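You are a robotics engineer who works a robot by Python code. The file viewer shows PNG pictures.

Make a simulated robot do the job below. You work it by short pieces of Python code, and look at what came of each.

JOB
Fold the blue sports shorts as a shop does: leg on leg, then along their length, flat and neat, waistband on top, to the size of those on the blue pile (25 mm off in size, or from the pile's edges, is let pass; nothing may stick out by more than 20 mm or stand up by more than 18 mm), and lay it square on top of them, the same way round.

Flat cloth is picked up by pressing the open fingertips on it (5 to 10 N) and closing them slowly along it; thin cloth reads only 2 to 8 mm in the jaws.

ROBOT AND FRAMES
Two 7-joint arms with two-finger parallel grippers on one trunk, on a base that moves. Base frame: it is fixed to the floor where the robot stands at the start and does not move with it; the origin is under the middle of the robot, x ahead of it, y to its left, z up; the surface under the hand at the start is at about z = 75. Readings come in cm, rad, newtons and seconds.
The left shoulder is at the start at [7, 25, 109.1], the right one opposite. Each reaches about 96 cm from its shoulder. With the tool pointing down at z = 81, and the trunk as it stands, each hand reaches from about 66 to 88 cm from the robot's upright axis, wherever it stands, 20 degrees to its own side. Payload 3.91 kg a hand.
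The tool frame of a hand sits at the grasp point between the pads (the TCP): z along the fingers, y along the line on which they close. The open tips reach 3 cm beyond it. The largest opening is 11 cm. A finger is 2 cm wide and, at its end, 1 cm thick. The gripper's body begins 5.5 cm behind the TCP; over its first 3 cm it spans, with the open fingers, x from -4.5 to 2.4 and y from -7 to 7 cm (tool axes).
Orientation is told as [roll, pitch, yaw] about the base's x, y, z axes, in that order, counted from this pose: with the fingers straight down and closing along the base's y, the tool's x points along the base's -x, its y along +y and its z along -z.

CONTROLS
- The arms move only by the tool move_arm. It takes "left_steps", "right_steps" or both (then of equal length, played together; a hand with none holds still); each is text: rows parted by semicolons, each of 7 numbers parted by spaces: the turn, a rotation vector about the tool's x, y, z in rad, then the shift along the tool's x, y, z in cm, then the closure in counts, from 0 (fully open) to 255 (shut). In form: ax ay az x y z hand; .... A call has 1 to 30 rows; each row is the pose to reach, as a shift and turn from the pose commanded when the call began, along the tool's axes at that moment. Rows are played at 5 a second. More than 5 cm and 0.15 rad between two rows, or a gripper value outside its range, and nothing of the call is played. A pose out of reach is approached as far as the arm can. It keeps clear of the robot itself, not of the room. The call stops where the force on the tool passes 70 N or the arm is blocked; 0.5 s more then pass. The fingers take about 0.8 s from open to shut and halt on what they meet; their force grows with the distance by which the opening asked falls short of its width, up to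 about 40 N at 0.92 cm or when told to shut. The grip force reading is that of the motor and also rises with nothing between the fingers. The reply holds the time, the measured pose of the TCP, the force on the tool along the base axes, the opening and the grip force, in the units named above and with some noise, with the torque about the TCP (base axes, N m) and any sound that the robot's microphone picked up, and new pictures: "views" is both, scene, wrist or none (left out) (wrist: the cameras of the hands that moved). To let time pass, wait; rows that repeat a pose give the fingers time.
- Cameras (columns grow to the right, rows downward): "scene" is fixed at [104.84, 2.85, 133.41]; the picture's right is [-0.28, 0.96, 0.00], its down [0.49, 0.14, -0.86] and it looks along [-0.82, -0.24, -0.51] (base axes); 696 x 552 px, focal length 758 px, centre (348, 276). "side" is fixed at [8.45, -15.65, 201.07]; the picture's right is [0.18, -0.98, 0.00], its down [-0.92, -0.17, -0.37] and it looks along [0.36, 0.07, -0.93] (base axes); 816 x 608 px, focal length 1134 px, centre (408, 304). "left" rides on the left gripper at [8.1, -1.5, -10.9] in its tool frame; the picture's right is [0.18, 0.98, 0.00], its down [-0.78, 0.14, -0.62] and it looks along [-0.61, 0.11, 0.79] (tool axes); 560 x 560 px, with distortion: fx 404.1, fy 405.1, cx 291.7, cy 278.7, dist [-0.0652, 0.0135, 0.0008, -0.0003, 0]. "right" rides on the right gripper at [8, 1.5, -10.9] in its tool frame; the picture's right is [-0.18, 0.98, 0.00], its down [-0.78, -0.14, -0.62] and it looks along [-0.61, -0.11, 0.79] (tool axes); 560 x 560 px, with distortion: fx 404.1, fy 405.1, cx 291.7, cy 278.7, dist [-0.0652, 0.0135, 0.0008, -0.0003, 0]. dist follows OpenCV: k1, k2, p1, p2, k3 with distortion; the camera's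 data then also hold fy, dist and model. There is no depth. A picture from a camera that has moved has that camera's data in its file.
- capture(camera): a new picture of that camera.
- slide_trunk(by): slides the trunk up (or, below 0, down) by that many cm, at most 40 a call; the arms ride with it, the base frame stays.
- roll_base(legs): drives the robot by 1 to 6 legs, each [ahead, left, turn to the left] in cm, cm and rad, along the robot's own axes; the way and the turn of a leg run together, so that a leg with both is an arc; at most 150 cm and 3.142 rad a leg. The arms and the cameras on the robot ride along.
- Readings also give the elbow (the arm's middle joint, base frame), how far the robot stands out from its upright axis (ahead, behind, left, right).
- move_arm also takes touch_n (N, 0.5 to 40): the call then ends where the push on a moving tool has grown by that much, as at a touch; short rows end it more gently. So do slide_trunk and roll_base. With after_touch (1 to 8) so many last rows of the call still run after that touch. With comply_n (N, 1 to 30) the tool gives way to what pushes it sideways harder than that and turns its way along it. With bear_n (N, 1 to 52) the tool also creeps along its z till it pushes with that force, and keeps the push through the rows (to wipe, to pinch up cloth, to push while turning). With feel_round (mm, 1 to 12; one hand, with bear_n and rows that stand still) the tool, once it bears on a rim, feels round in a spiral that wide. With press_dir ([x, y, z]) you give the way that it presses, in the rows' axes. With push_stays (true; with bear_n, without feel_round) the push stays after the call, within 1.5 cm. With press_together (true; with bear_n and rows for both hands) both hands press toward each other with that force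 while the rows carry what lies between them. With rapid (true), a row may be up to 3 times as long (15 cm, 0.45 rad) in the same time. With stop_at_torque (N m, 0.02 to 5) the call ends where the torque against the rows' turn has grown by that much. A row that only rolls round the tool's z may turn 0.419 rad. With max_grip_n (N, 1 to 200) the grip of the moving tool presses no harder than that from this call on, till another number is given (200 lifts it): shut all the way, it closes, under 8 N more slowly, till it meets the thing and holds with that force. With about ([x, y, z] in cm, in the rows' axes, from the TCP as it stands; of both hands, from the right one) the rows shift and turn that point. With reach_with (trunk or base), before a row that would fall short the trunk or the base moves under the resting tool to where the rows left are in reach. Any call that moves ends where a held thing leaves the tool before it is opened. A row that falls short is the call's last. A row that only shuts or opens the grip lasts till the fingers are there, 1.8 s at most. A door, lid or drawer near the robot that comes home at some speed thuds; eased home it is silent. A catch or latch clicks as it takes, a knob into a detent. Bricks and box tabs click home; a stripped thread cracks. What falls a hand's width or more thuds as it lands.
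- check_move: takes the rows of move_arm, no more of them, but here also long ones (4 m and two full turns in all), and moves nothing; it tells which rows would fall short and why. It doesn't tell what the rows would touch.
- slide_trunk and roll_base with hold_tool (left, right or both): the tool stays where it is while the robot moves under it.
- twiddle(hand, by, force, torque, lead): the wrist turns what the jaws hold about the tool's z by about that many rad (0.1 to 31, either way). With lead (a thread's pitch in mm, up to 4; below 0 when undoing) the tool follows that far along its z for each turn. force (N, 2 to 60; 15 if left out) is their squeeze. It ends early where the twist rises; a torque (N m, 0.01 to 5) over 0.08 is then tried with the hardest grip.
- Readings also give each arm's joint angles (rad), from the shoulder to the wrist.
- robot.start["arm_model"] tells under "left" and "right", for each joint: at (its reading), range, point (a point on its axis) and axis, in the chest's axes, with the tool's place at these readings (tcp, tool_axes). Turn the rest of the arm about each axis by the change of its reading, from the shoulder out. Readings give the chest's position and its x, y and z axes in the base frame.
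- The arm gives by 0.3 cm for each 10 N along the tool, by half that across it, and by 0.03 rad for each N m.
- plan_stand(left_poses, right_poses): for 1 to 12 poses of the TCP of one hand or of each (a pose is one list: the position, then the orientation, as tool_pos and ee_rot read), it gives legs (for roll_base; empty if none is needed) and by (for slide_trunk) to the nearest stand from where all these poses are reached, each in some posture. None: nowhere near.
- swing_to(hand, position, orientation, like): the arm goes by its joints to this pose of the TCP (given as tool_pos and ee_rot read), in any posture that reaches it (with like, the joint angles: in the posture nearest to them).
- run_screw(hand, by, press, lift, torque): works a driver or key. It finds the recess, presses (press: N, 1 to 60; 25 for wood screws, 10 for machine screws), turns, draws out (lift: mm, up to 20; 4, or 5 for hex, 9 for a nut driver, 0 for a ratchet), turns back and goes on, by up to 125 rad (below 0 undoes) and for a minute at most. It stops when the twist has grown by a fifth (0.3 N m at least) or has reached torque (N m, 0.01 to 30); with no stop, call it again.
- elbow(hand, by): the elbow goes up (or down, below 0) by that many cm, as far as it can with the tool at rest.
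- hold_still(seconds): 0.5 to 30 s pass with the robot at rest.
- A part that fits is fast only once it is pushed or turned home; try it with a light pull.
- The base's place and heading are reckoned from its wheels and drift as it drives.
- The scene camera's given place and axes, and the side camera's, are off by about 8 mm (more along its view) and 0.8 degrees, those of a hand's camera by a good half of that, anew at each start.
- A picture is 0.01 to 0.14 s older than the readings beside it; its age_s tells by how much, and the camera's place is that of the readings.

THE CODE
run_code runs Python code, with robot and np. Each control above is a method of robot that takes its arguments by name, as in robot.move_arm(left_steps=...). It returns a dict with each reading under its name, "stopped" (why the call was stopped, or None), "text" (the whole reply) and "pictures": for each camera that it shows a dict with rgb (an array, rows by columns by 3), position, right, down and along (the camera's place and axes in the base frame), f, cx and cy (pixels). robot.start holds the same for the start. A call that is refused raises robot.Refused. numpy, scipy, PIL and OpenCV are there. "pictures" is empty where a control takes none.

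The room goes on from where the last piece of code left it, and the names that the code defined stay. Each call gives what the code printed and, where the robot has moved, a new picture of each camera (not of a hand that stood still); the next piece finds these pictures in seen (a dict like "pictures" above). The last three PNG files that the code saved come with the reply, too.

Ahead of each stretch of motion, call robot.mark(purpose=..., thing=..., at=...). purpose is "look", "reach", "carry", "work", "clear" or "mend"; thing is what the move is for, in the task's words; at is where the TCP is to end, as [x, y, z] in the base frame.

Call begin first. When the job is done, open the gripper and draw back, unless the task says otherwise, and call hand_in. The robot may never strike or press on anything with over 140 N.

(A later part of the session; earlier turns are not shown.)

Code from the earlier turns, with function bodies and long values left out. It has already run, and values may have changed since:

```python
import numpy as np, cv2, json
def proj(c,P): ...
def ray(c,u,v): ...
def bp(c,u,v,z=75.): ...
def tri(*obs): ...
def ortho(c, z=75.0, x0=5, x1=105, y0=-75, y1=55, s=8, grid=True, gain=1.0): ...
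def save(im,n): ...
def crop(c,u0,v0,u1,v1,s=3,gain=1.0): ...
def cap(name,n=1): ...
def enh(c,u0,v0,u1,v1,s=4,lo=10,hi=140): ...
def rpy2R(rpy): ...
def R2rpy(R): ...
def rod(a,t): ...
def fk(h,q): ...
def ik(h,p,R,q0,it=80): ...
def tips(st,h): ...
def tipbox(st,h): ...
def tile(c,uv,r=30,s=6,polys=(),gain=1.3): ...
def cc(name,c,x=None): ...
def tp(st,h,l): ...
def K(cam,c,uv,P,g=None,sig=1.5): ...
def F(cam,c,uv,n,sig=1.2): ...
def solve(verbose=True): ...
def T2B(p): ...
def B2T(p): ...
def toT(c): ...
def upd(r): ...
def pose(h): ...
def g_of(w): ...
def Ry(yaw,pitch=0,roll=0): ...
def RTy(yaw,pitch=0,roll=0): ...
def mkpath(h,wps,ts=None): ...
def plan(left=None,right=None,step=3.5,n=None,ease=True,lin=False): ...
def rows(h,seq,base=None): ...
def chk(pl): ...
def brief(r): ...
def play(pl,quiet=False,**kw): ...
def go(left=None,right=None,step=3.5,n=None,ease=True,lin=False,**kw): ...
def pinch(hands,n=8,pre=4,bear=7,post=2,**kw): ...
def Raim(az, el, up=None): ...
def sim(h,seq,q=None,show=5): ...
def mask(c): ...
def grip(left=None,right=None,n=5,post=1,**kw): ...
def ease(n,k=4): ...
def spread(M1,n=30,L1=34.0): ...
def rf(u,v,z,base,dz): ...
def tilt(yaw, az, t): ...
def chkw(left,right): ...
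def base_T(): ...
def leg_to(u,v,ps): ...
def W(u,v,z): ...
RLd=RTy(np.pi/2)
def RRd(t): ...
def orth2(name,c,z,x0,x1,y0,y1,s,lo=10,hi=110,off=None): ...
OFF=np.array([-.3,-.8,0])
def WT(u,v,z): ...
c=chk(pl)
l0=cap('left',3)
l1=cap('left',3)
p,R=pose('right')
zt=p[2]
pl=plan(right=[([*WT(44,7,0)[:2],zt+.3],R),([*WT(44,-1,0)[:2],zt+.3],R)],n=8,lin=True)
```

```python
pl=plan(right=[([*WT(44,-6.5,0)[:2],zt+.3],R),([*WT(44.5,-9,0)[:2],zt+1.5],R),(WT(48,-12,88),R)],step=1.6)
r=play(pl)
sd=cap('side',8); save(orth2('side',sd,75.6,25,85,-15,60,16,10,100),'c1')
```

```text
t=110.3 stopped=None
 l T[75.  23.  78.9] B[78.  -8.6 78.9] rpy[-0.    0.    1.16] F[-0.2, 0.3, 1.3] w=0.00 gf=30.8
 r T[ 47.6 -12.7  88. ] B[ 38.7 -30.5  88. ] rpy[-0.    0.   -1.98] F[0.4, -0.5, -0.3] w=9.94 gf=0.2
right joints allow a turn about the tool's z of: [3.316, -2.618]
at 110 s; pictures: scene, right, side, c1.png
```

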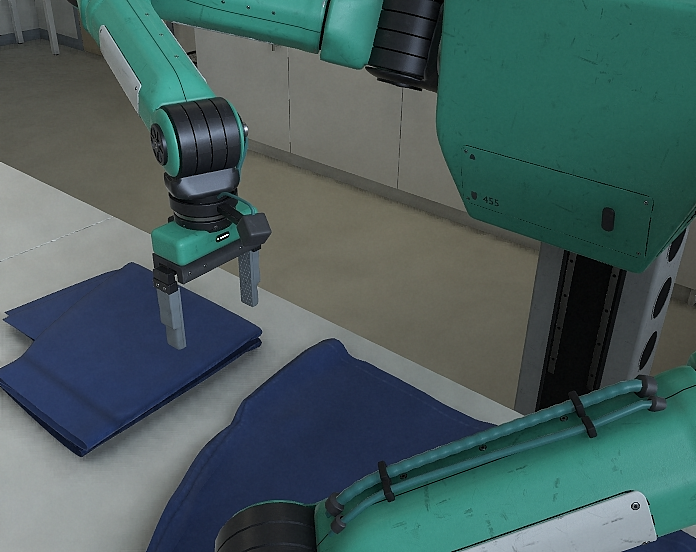

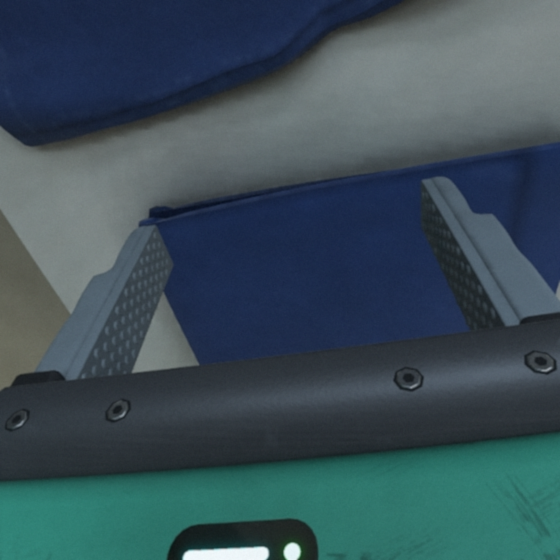

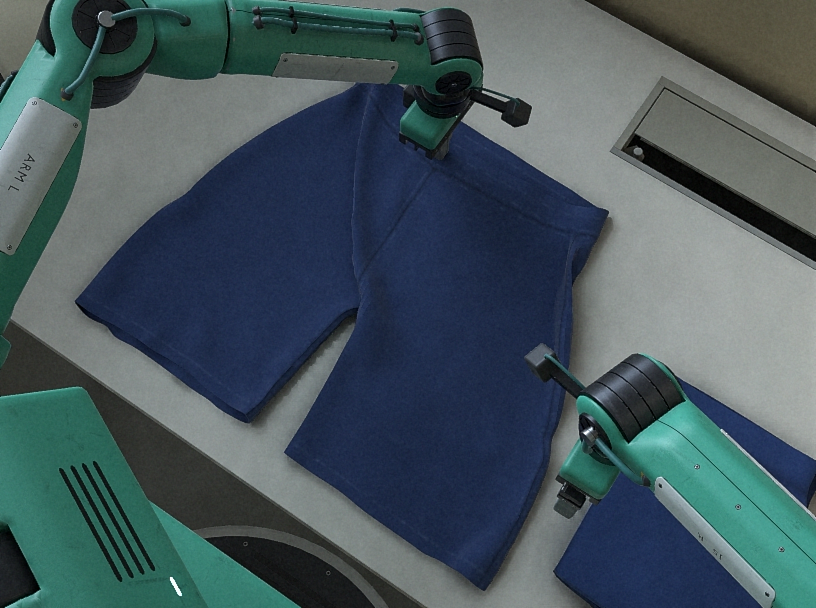

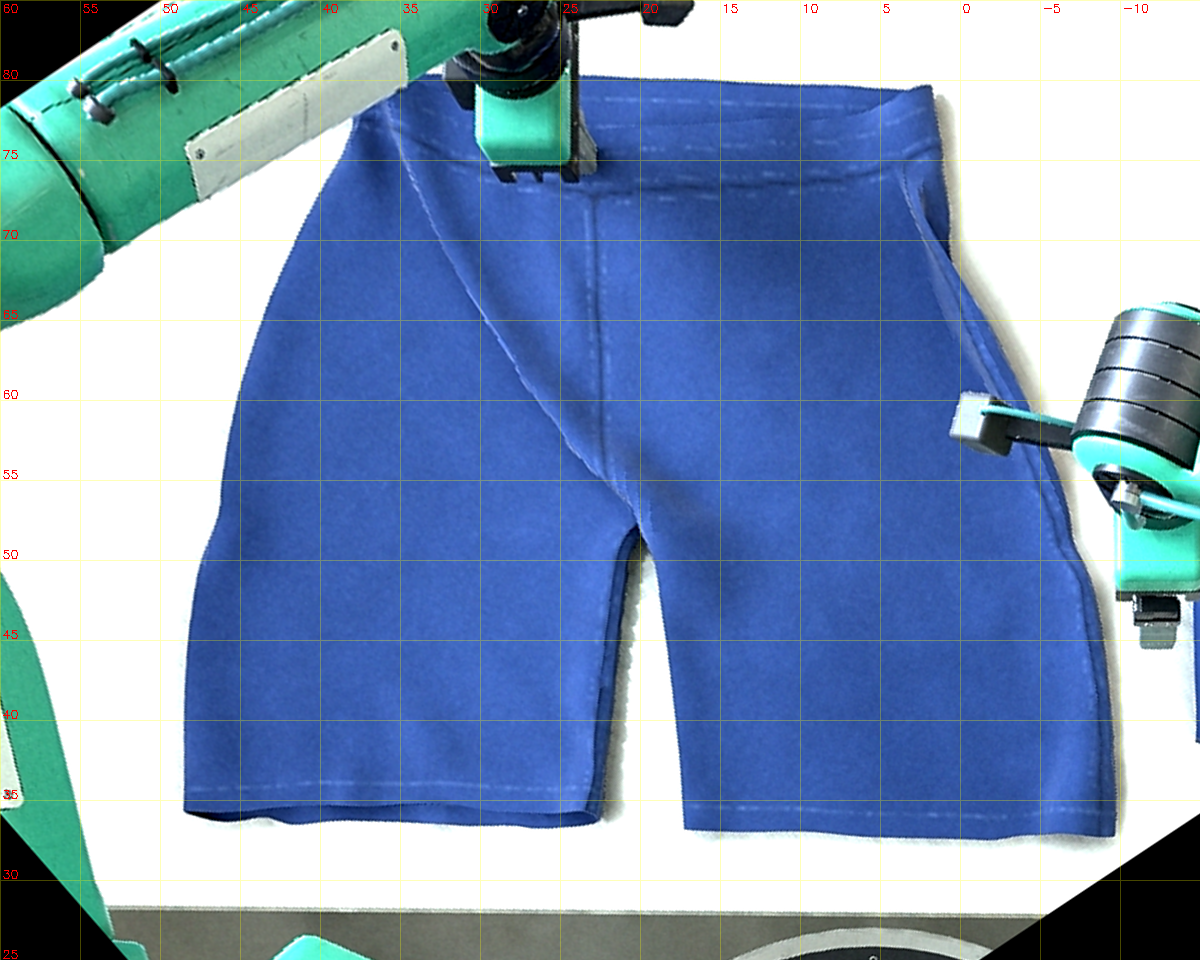

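```python
lf=cap('left',6); p,R=pose('left'); print(B2T(p))
save(orth2('left',lf,p[2]-3,68,84,14,34,45,10,110),'c1'); save(enh(lf,100,0,460,360,2.5,10,110),'c2')
```

```text
[75.03 22.99 78.86]
at 110 s; pictures: c1.png, c2.png
```

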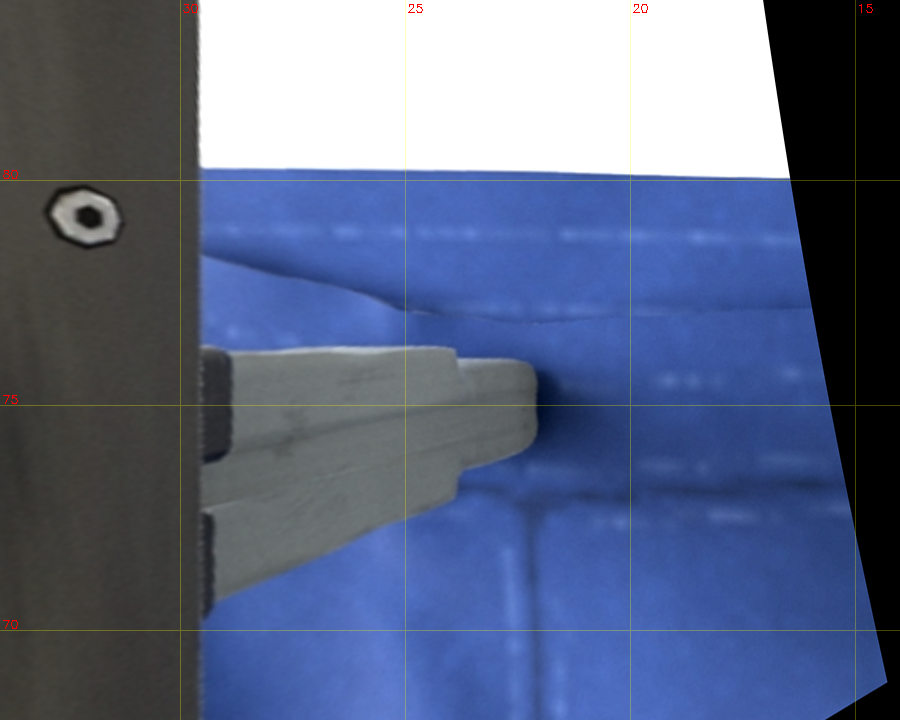

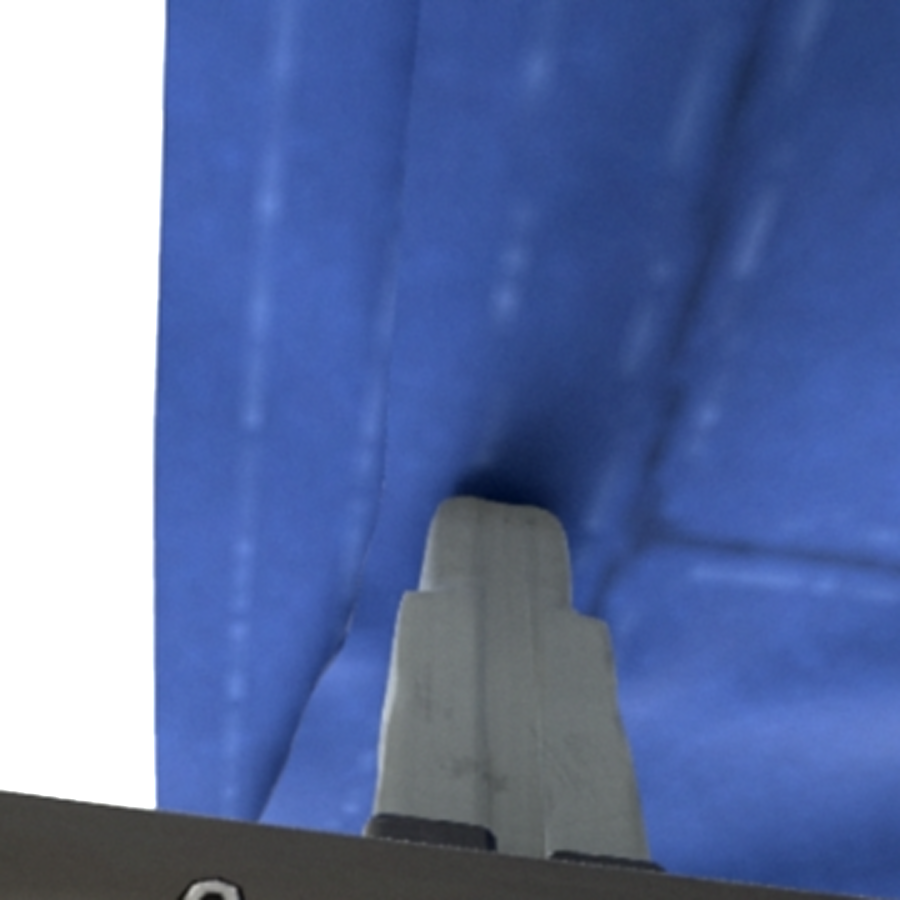

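```python
Rp=rod(T2B([0,1,0]),.015)@RLd; z0=78.86
robot.mark(purpose='reach',thing='upper layer of the waistband of the blue sports shorts',at=list(np.round(W(74,26,z0),1)))
g=g_of(4.7)
r=go(left=[(W(75.1,23.2,80.6),RLd,255),(W(76.1,25.6,81),Rp,g),(W(76.25,26,80),Rp,g),(W(76.25,26,z0-.03),Rp,g)],n=10,ease=False,views='wrist')
save(enh(r['pictures']['left'],100,0,460,360,2.5,10,110),'c1')
```

```text
t=112.8 stopped=None
 l T[76.3 26.  78.8] B[80.4 -6.2 78.8] rpy[0.02 0.   1.16] F[0.1, -0.2, 0.9] w=4.69 gf=0.0
 r T[ 47.6 -12.7  87.9] B[ 38.7 -30.5  87.9] rpy[-0.    0.   -1.98] F[0.3, -0.7, -0.3] w=9.94 gf=0.0
left joints allow a turn about the tool's z of: [5.236, -0.698]
at 113 s; pictures: scene, left, side, c1.png
```

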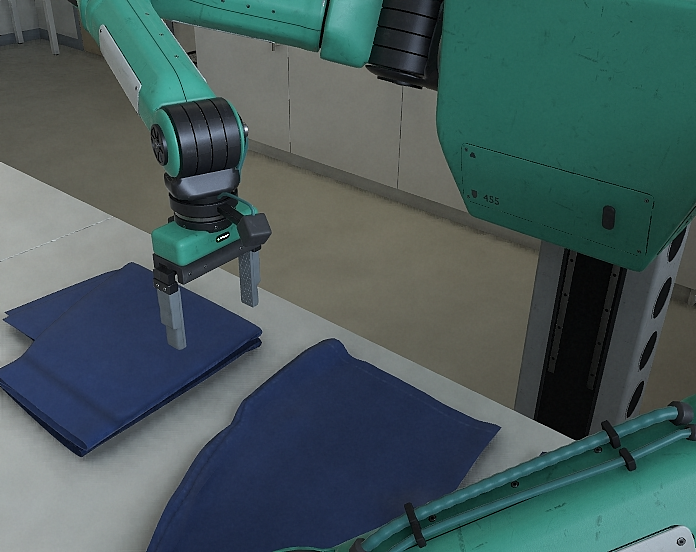

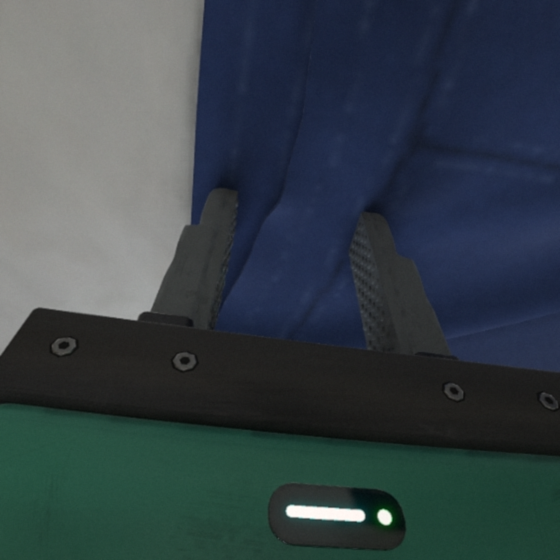

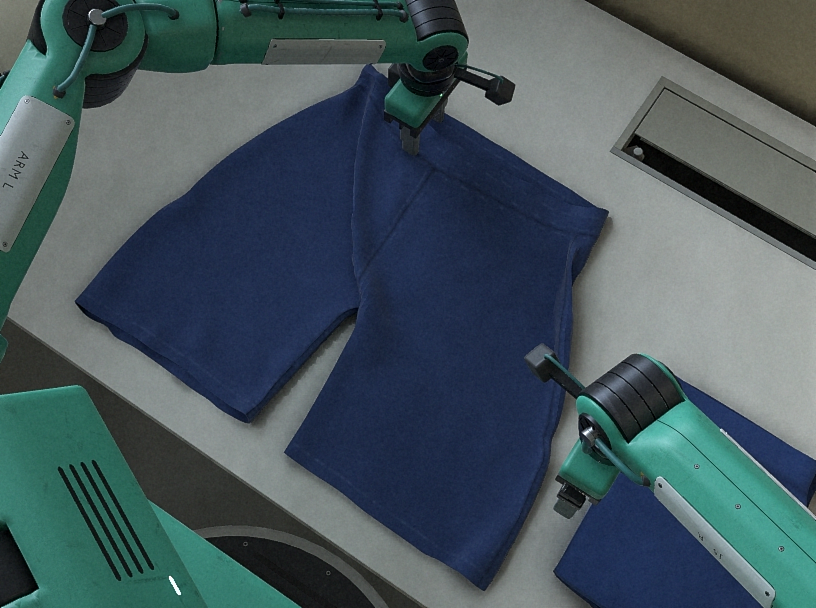

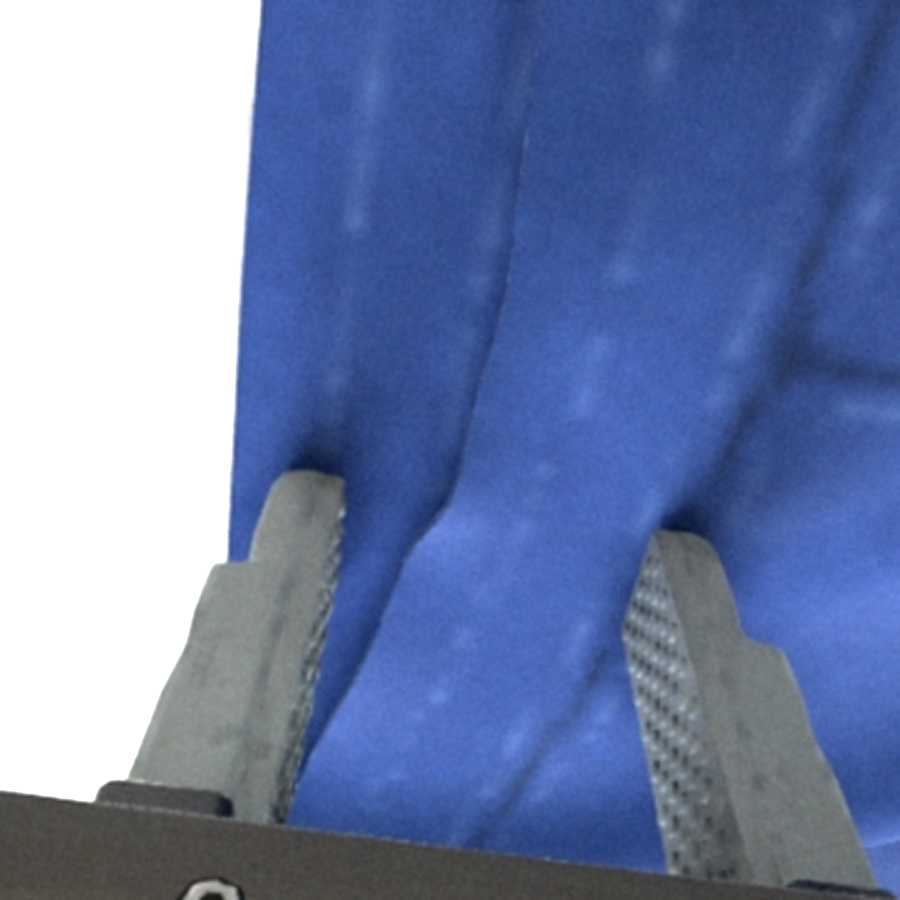

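```python
ws=np.linspace(4.7,0,9)[1:]
pl={'left':[(W(73.9+max(w,.3)/2,26,z0-.05),Rp,g_of(w)) for w in ws]}
pl['left'].append(pl['left'][-1])
r=play(pl,views='wrist'); save(enh(r['pictures']['left'],100,0,460,360,2.5,10,110),'c1')
```

```text
t=114.6 stopped=None
 l T[74.1 26.  78.9] B[78.3 -5.4 78.9] rpy[ 0.01 -0.    1.16] F[1.4, -0.2, 2.3] w=0.19 gf=31.0
 r T[ 47.6 -12.7  88. ] B[ 38.7 -30.5  88. ] rpy[-0.    0.   -1.98] F[0.3, -0.5, -0.4] w=9.94 gf=0.0
left joints allow a turn about the tool's z of: [5.236, -0.698]
at 115 s; pictures: scene, left, side, c1.png
```

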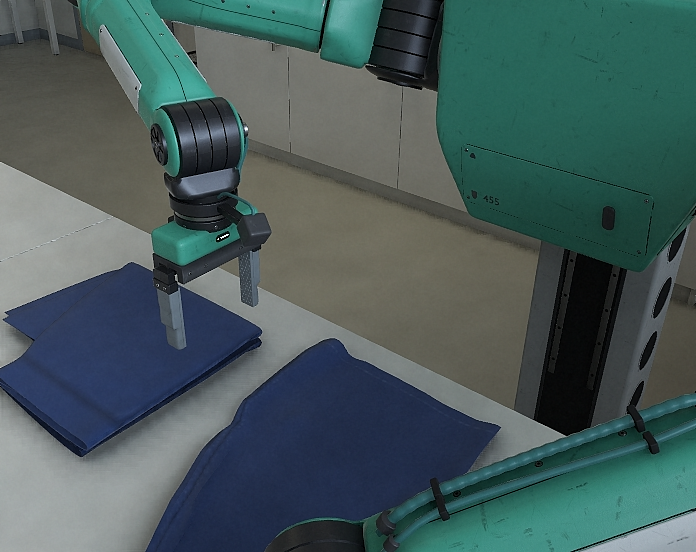

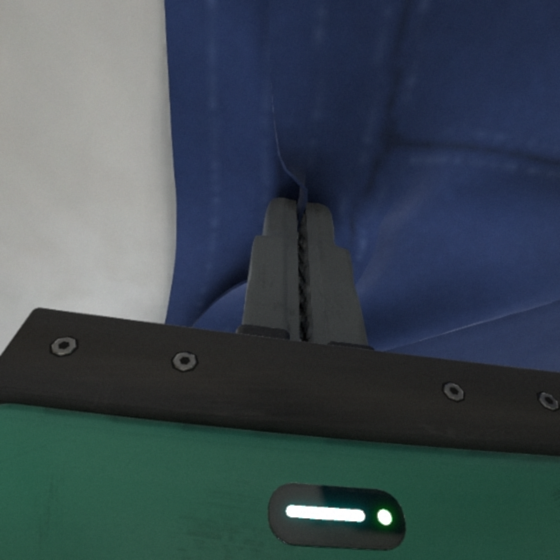

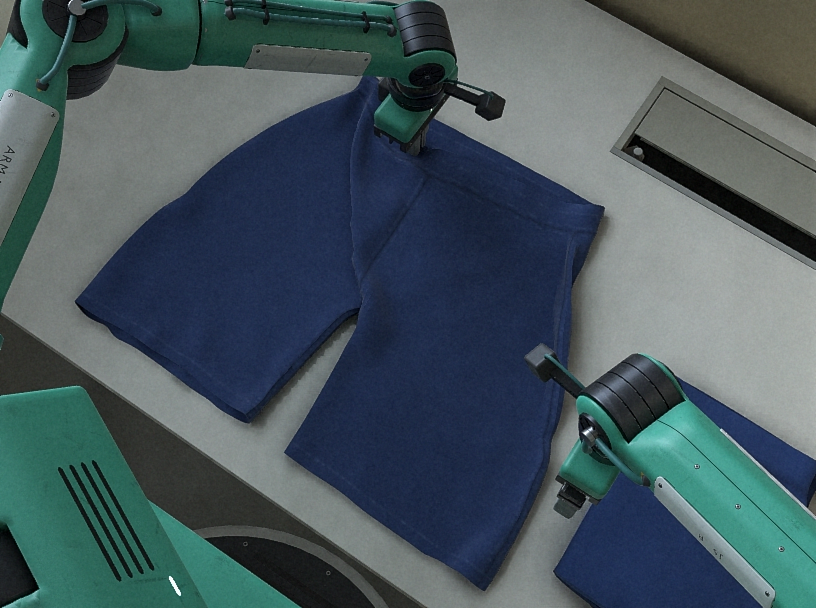

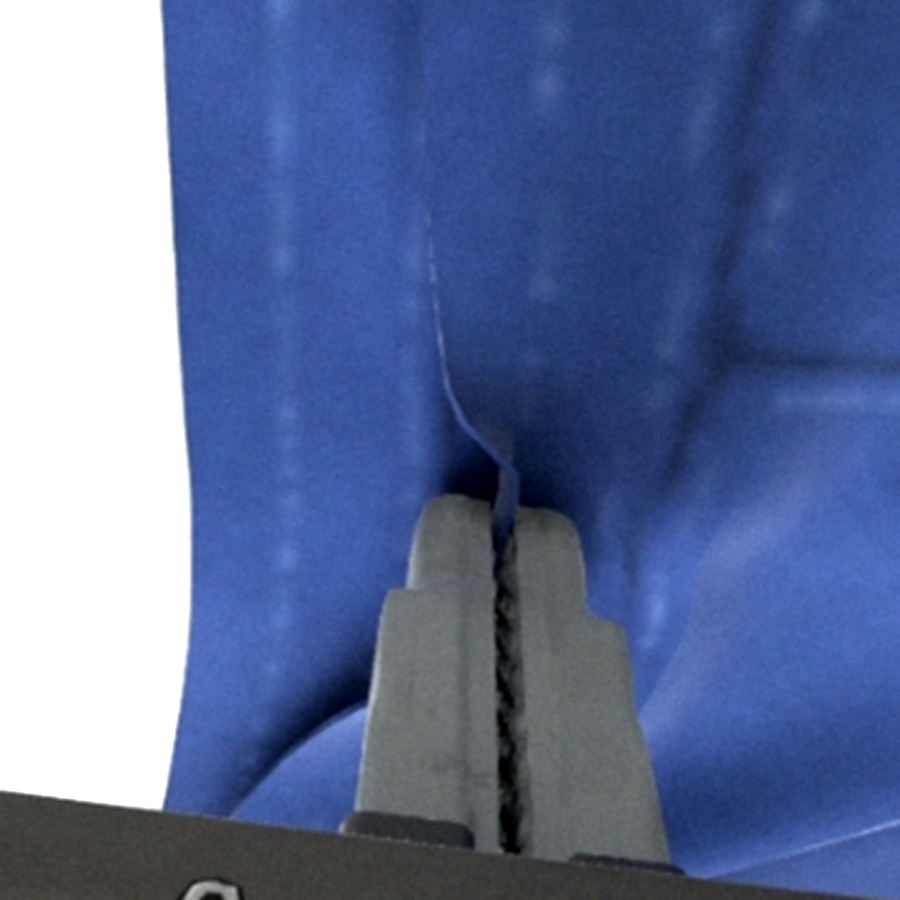

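```python
robot.mark(purpose='work',thing='blue sports shorts: draw the upper waistband straight',at=list(np.round(W(79,21,79.6),1)))
r=go(left=[(W(75,25.5,82.5),RLd,255),(W(77,23,85),RLd,255),(W(78.3,21,84.5),RLd,255)],step=1.3)
sd=cap('side',8); save(orth2('side',sd,75.6,25,85,-15,60,16,10,100),'c1')
```

```text
t=117.7 stopped=None
 l T[78.3 21.2 84.4] B[ 80.3 -11.5  84.4] rpy[0.01 0.   1.16] F[0.0, 0.3, -0.5] w=0.19 gf=30.8
 r T[ 47.6 -12.7  88. ] B[ 38.7 -30.5  88. ] rpy[-0.    0.   -1.98] F[0.4, -0.5, -0.4] w=9.94 gf=0.1
left joints allow a turn about the tool's z of: [5.236, -0.698]
at 118 s; pictures: scene, left, side, c1.png
```

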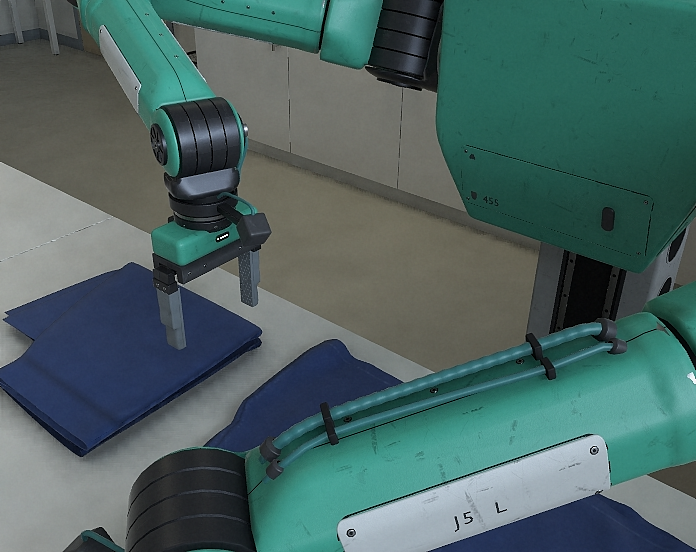

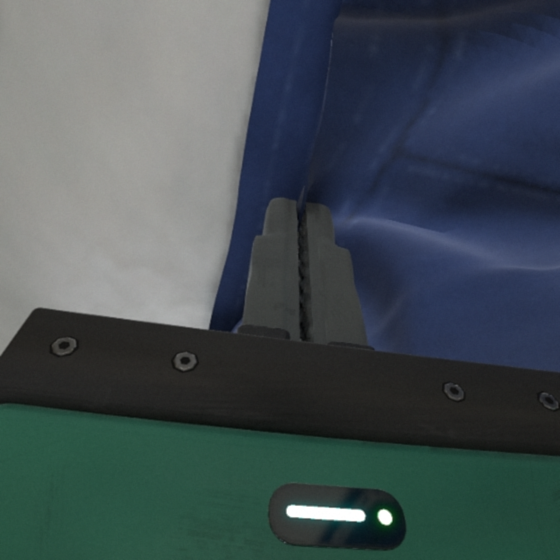

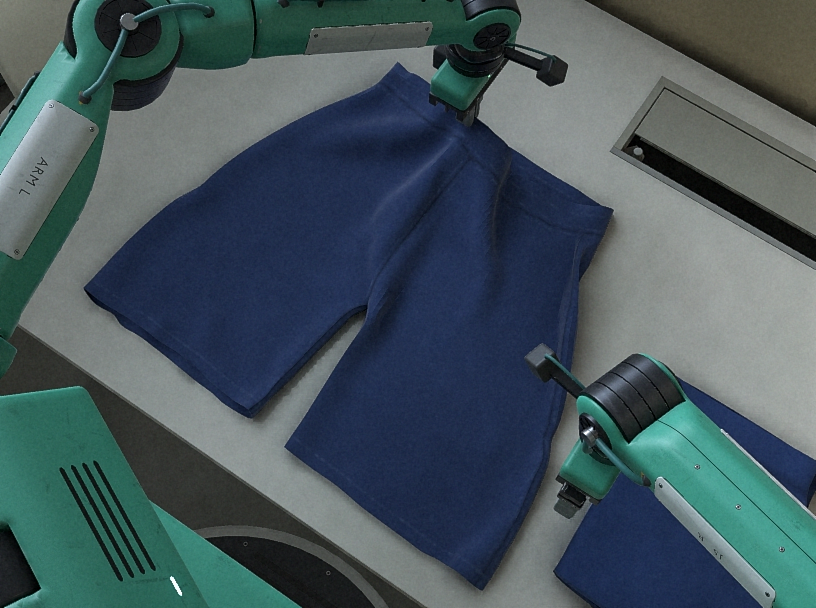

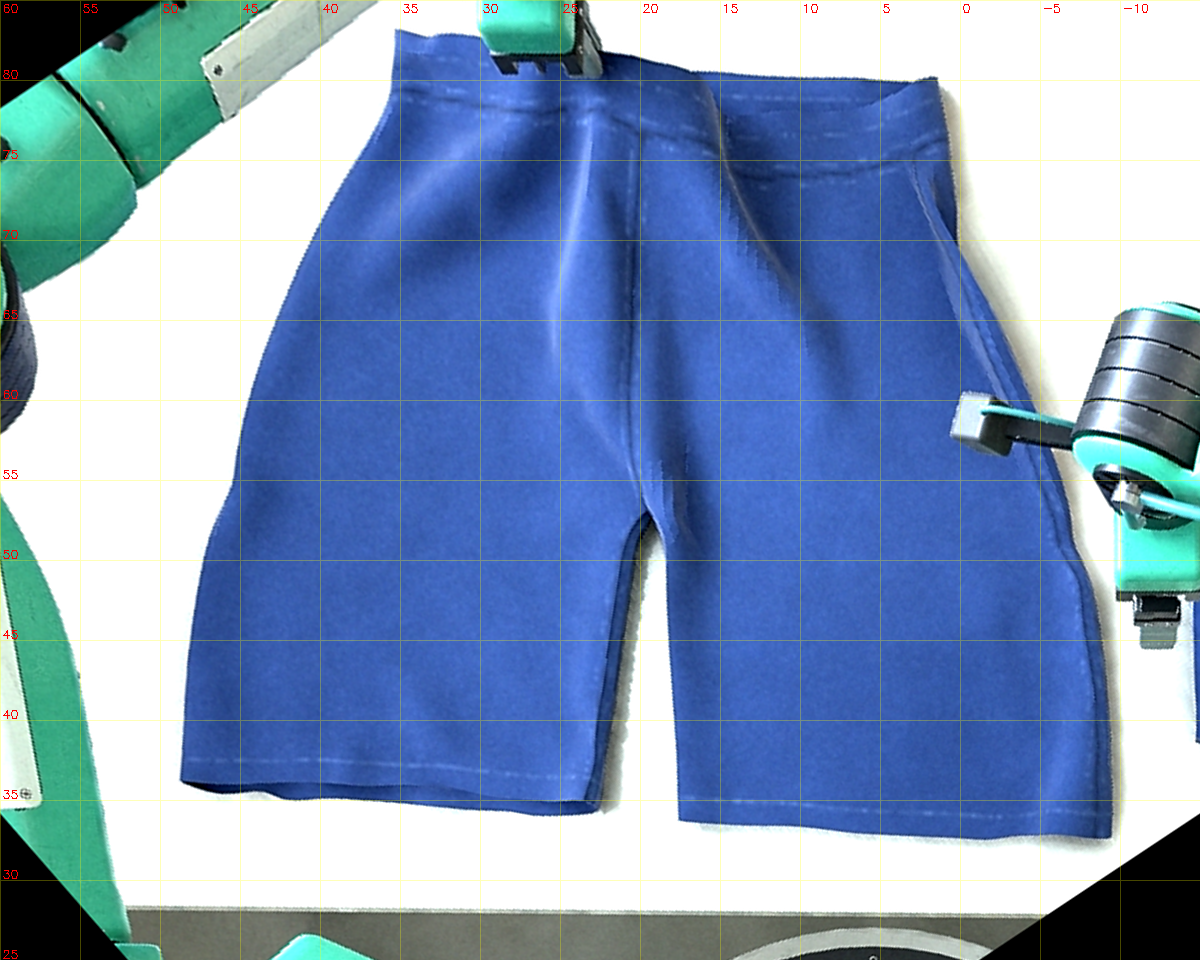

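```python
r=go(left=[(W(79.3,19.6,81.5),RLd,255),(W(79.7,19.0,79.5),RLd,255)],step=1.2,quiet=True)
robot.mark(purpose='clear',thing='waistband of the blue sports shorts',at=list(np.round(W(77,30,84),1)))
pl=plan(left=[(W(80.3,19,79.9),RLd,g_of(2)),(W(80.6,19.2,82),RLd,g_of(3)),(W(79,24,85),RTy(1.2),g_of(2)),(W(77.5,30,83.5),RTy(.5),255)],step=2.5,n=16)
c=chk(pl)
if 'every row' in c['text']: r=play(pl)
sd=cap('side',8); save(orth2('side',sd,75.6,25,85,-15,60,16,10,100),'c1')
```

```text
every row is in reach
t=123.2 stopped=None
 l T[77.5 30.  83.5] B[83.1 -3.1 83.5] rpy[0.   0.   0.09] F[0.5, -0.1, -0.1] w=0.00 gf=31.0
 r T[ 47.6 -12.7  88. ] B[ 38.7 -30.5  88. ] rpy[-0.    0.   -1.98] F[0.6, -0.7, -0.2] w=9.94 gf=0.1
left joints allow a turn about the tool's z of: [4.014, -1.92]
at 123 s; pictures: scene, left, side, c1.png
```

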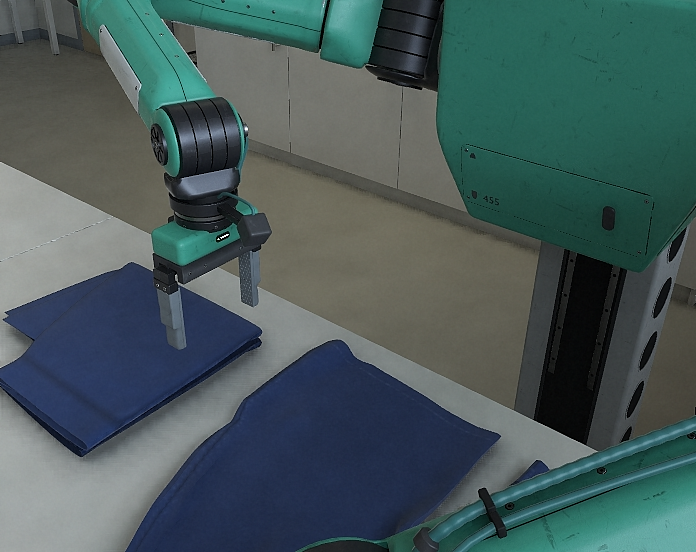

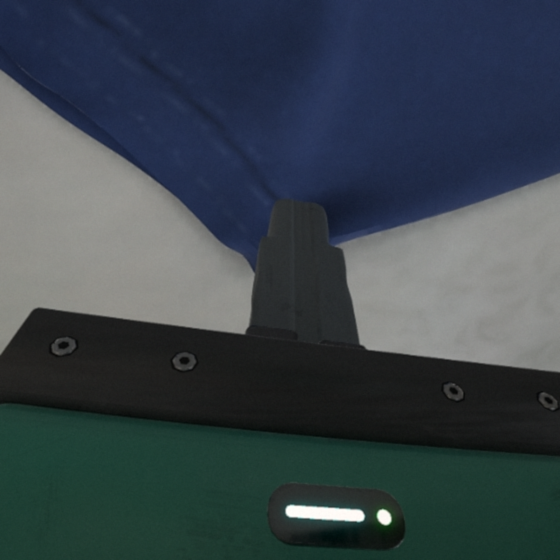

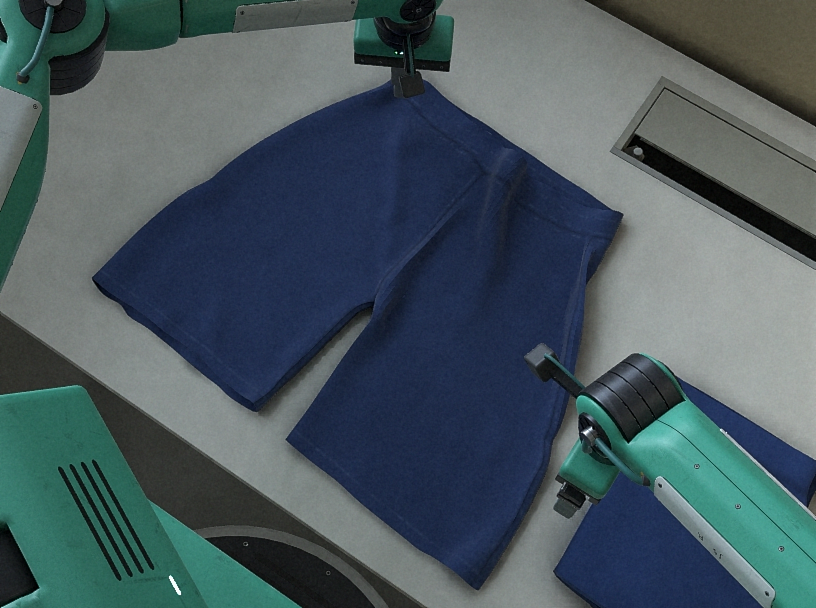

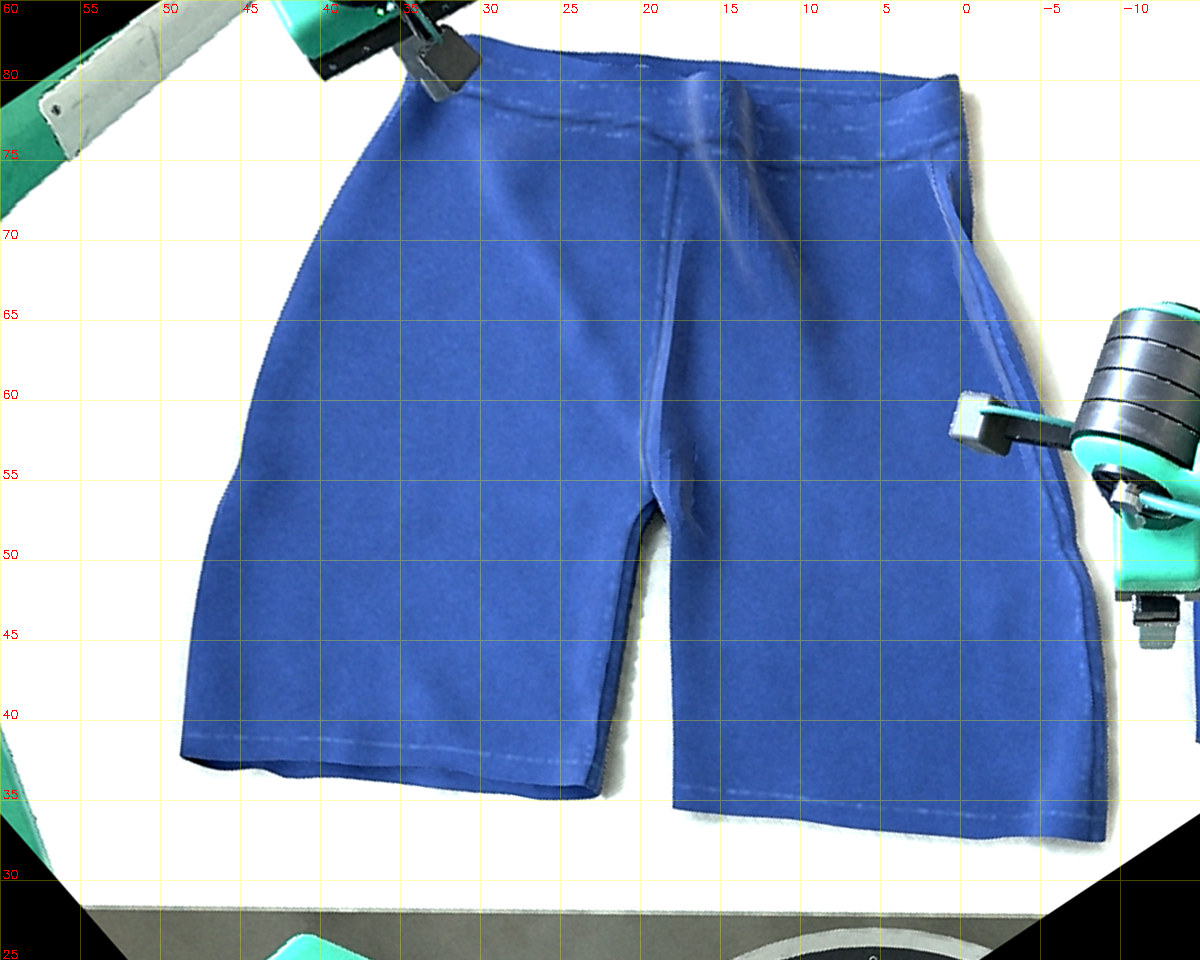

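```python
Rk=RTy(-np.pi/2-.09); gk=g_of(7.5)
robot.mark(purpose='work',thing='blue sports shorts: smooth the wave out of the waistband',at=list(np.round(WT(73,-3,79),1)))
pl=plan(left=[(WT(66,40,89),RTy(.2),g_of(2)),(WT(50,47,89),RTy(-.05),g_of(4)),(WT(41,47.5,85),RTy(-.08),g_of(5))],
        right=[(WT(56,-4,89),Rk,g_of(9)),(WT(70,14,87),Rk,gk),(WT(74.8,22,81.2),Rk,gk)],step=3.2)
c=chk(pl)
if 'every row' in c['text']:
    r=play(pl)
    r=go(right=[(WT(74.8,22,77.9),Rk,gk)],n=7,ease=False,touch_n=3)
```

```text
every row is in reach
t=128.3 stopped=None
 l T[40.8 46.7 84.8] B[55.9 26.7 84.8] rpy[-0.   -0.01 -0.49] F[0.1, -0.1, -0.2] w=4.87 gf=0.2
 r T[74.5 21.1 81.2] B[ 76.8 -10.   81.2] rpy[ 0.    0.   -2.07] F[0.4, -0.7, 0.1] w=7.54 gf=0.0
left joints allow a turn about the tool's z of: [3.84, -2.094] | right joints allow a turn about the tool's z of: [3.665, -2.269]
t=130.5 stopped=stopped in row 7 (right hand): the force on the tool changed by as much as was asked; the commanded pose now lies on the row's line, as far along as the tool got
 l T[40.8 46.7 84.8] B[55.9 26.8 84.8] rpy[-0.   -0.01 -0.49] F[0.5, 0.0, -0.4] w=4.87 gf=0.1
 r T[74.5 21.2 78.1] B[ 76.8 -10.   78.1] rpy[-0.   -0.   -2.07] F[0.5, -0.3, 1.8] w=7.54 gf=0.2
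right joints allow a turn about the tool's z of: [3.665, -2.269] | stopped in row 7 (right hand): the force on the tool changed by as much as was asked; the commanded pose now lies on the row's line, as far along as the tool got
at 130 s; pictures: scene, right, left, side
```

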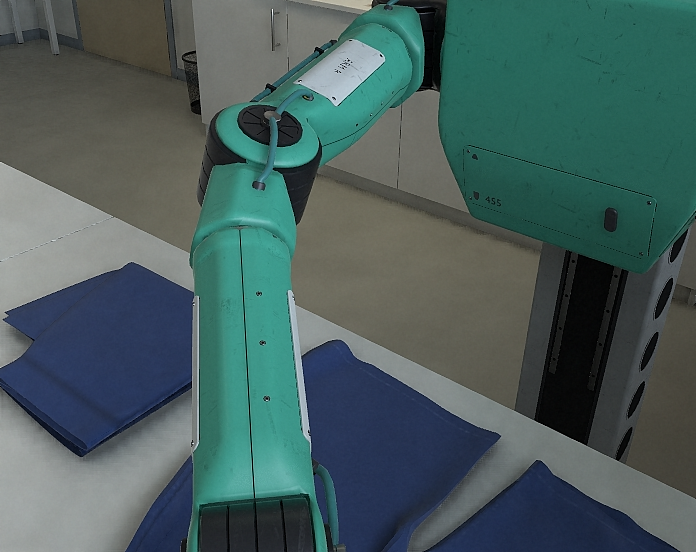

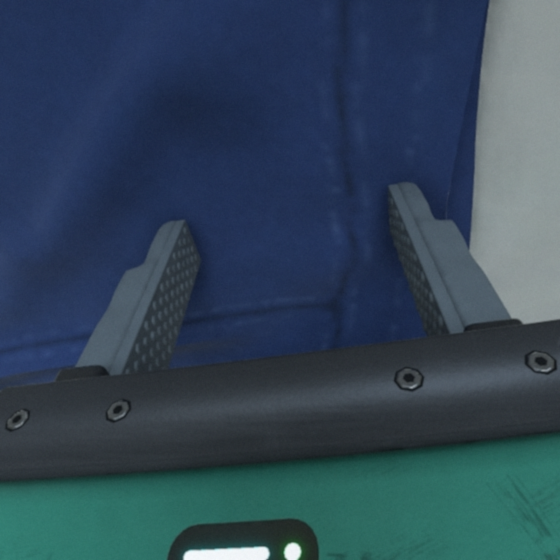

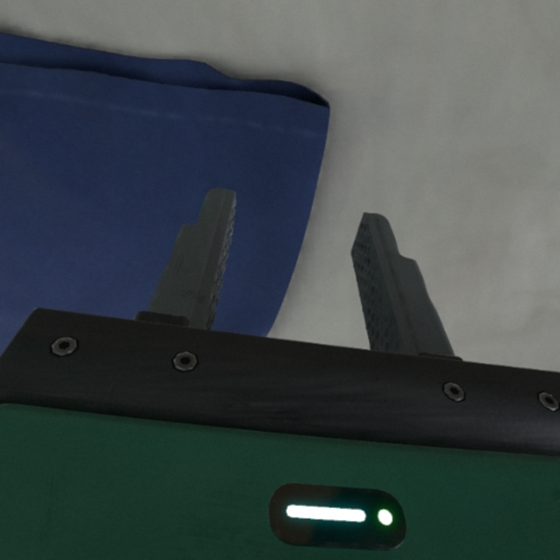

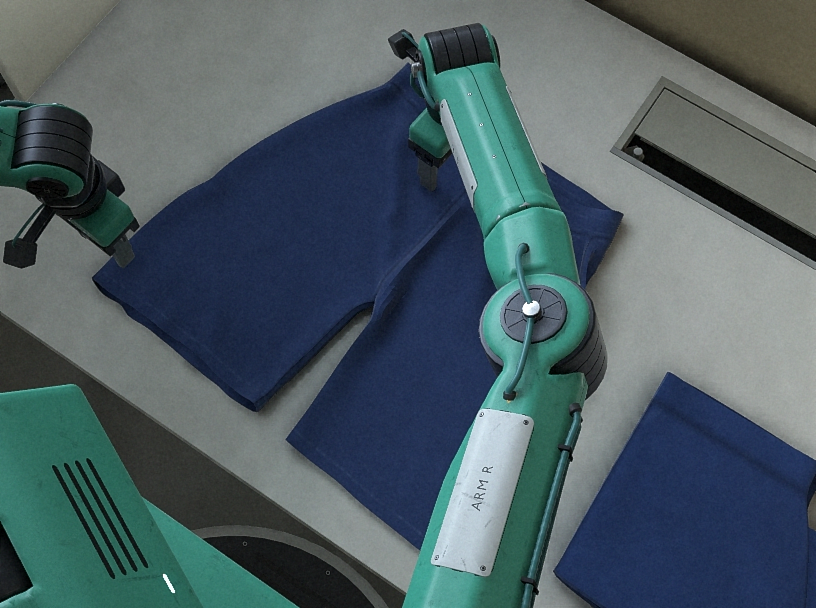

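```python
zt=pose('right')[0][2]
def WZ(u,v,z): return np.array([*WT(u,v,0)[:2],z])
r=play(plan(right=[(WZ(74.7,21,zt+.4),Rk),(WZ(73.5,7,zt+.5),Rk)],step=1.7,lin=True))
```

```text
t=133.0 stopped=None
 l T[40.8 46.7 84.8] B[55.9 26.8 84.8] rpy[-0.   -0.01 -0.49] F[0.3, 0.0, -0.4] w=4.87 gf=0.1
 r T[73.1  6.2 78.6] B[ 69.6 -23.2  78.6] rpy[ 0.    0.   -2.07] F[0.6, 0.2, 0.4] w=7.54 gf=0.1
right joints allow a turn about the tool's z of: [3.665, -2.269]
at 133 s; pictures: scene, right, side
```

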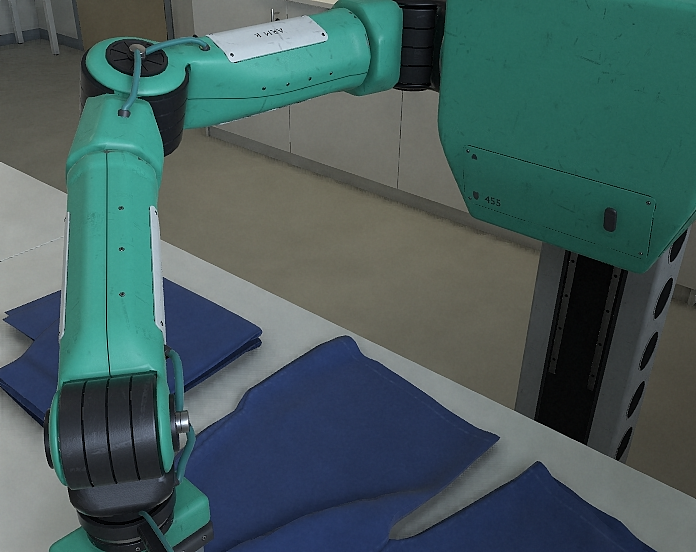

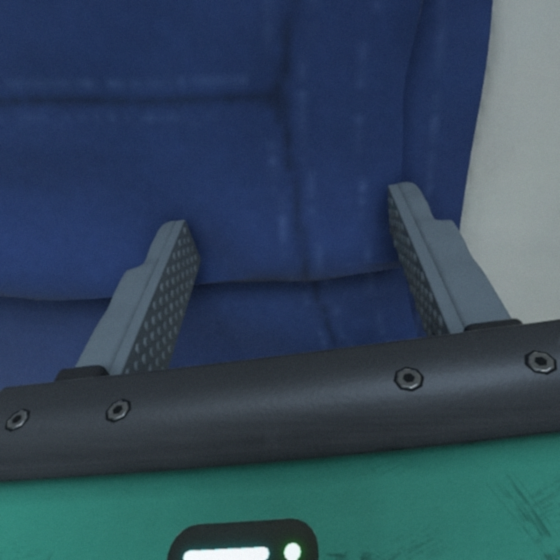

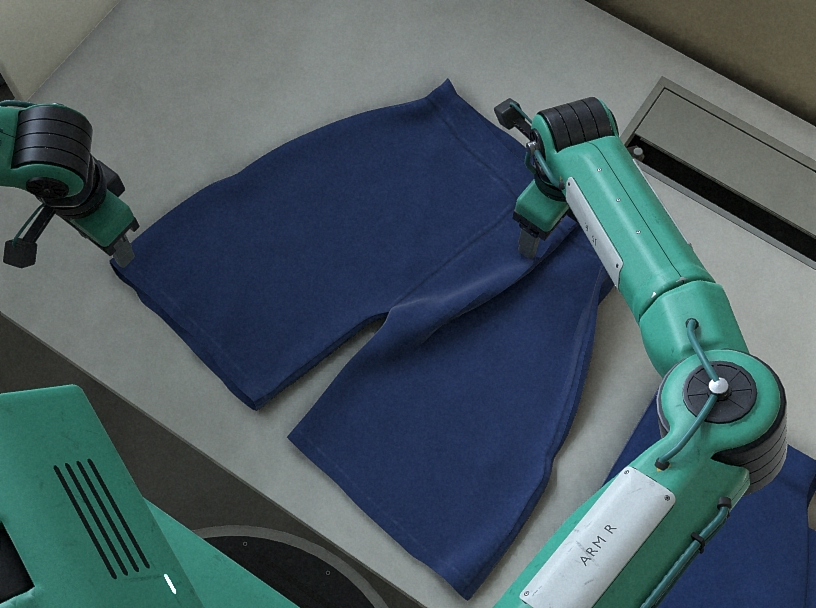

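```python
sd=cap('side',8); save(orth2('side',sd,75.6,25,90,-15,60,15,10,100),'c1')
rt=cap('right',5); save(enh(rt,0,0,560,380,2,10,120),'c2'); sc=cap('scene',5); save(enh(sc,170,330,696,552,2,10,110),'c3')
```

```text
at 133 s; pictures: c1.png, c2.png, c3.png
```

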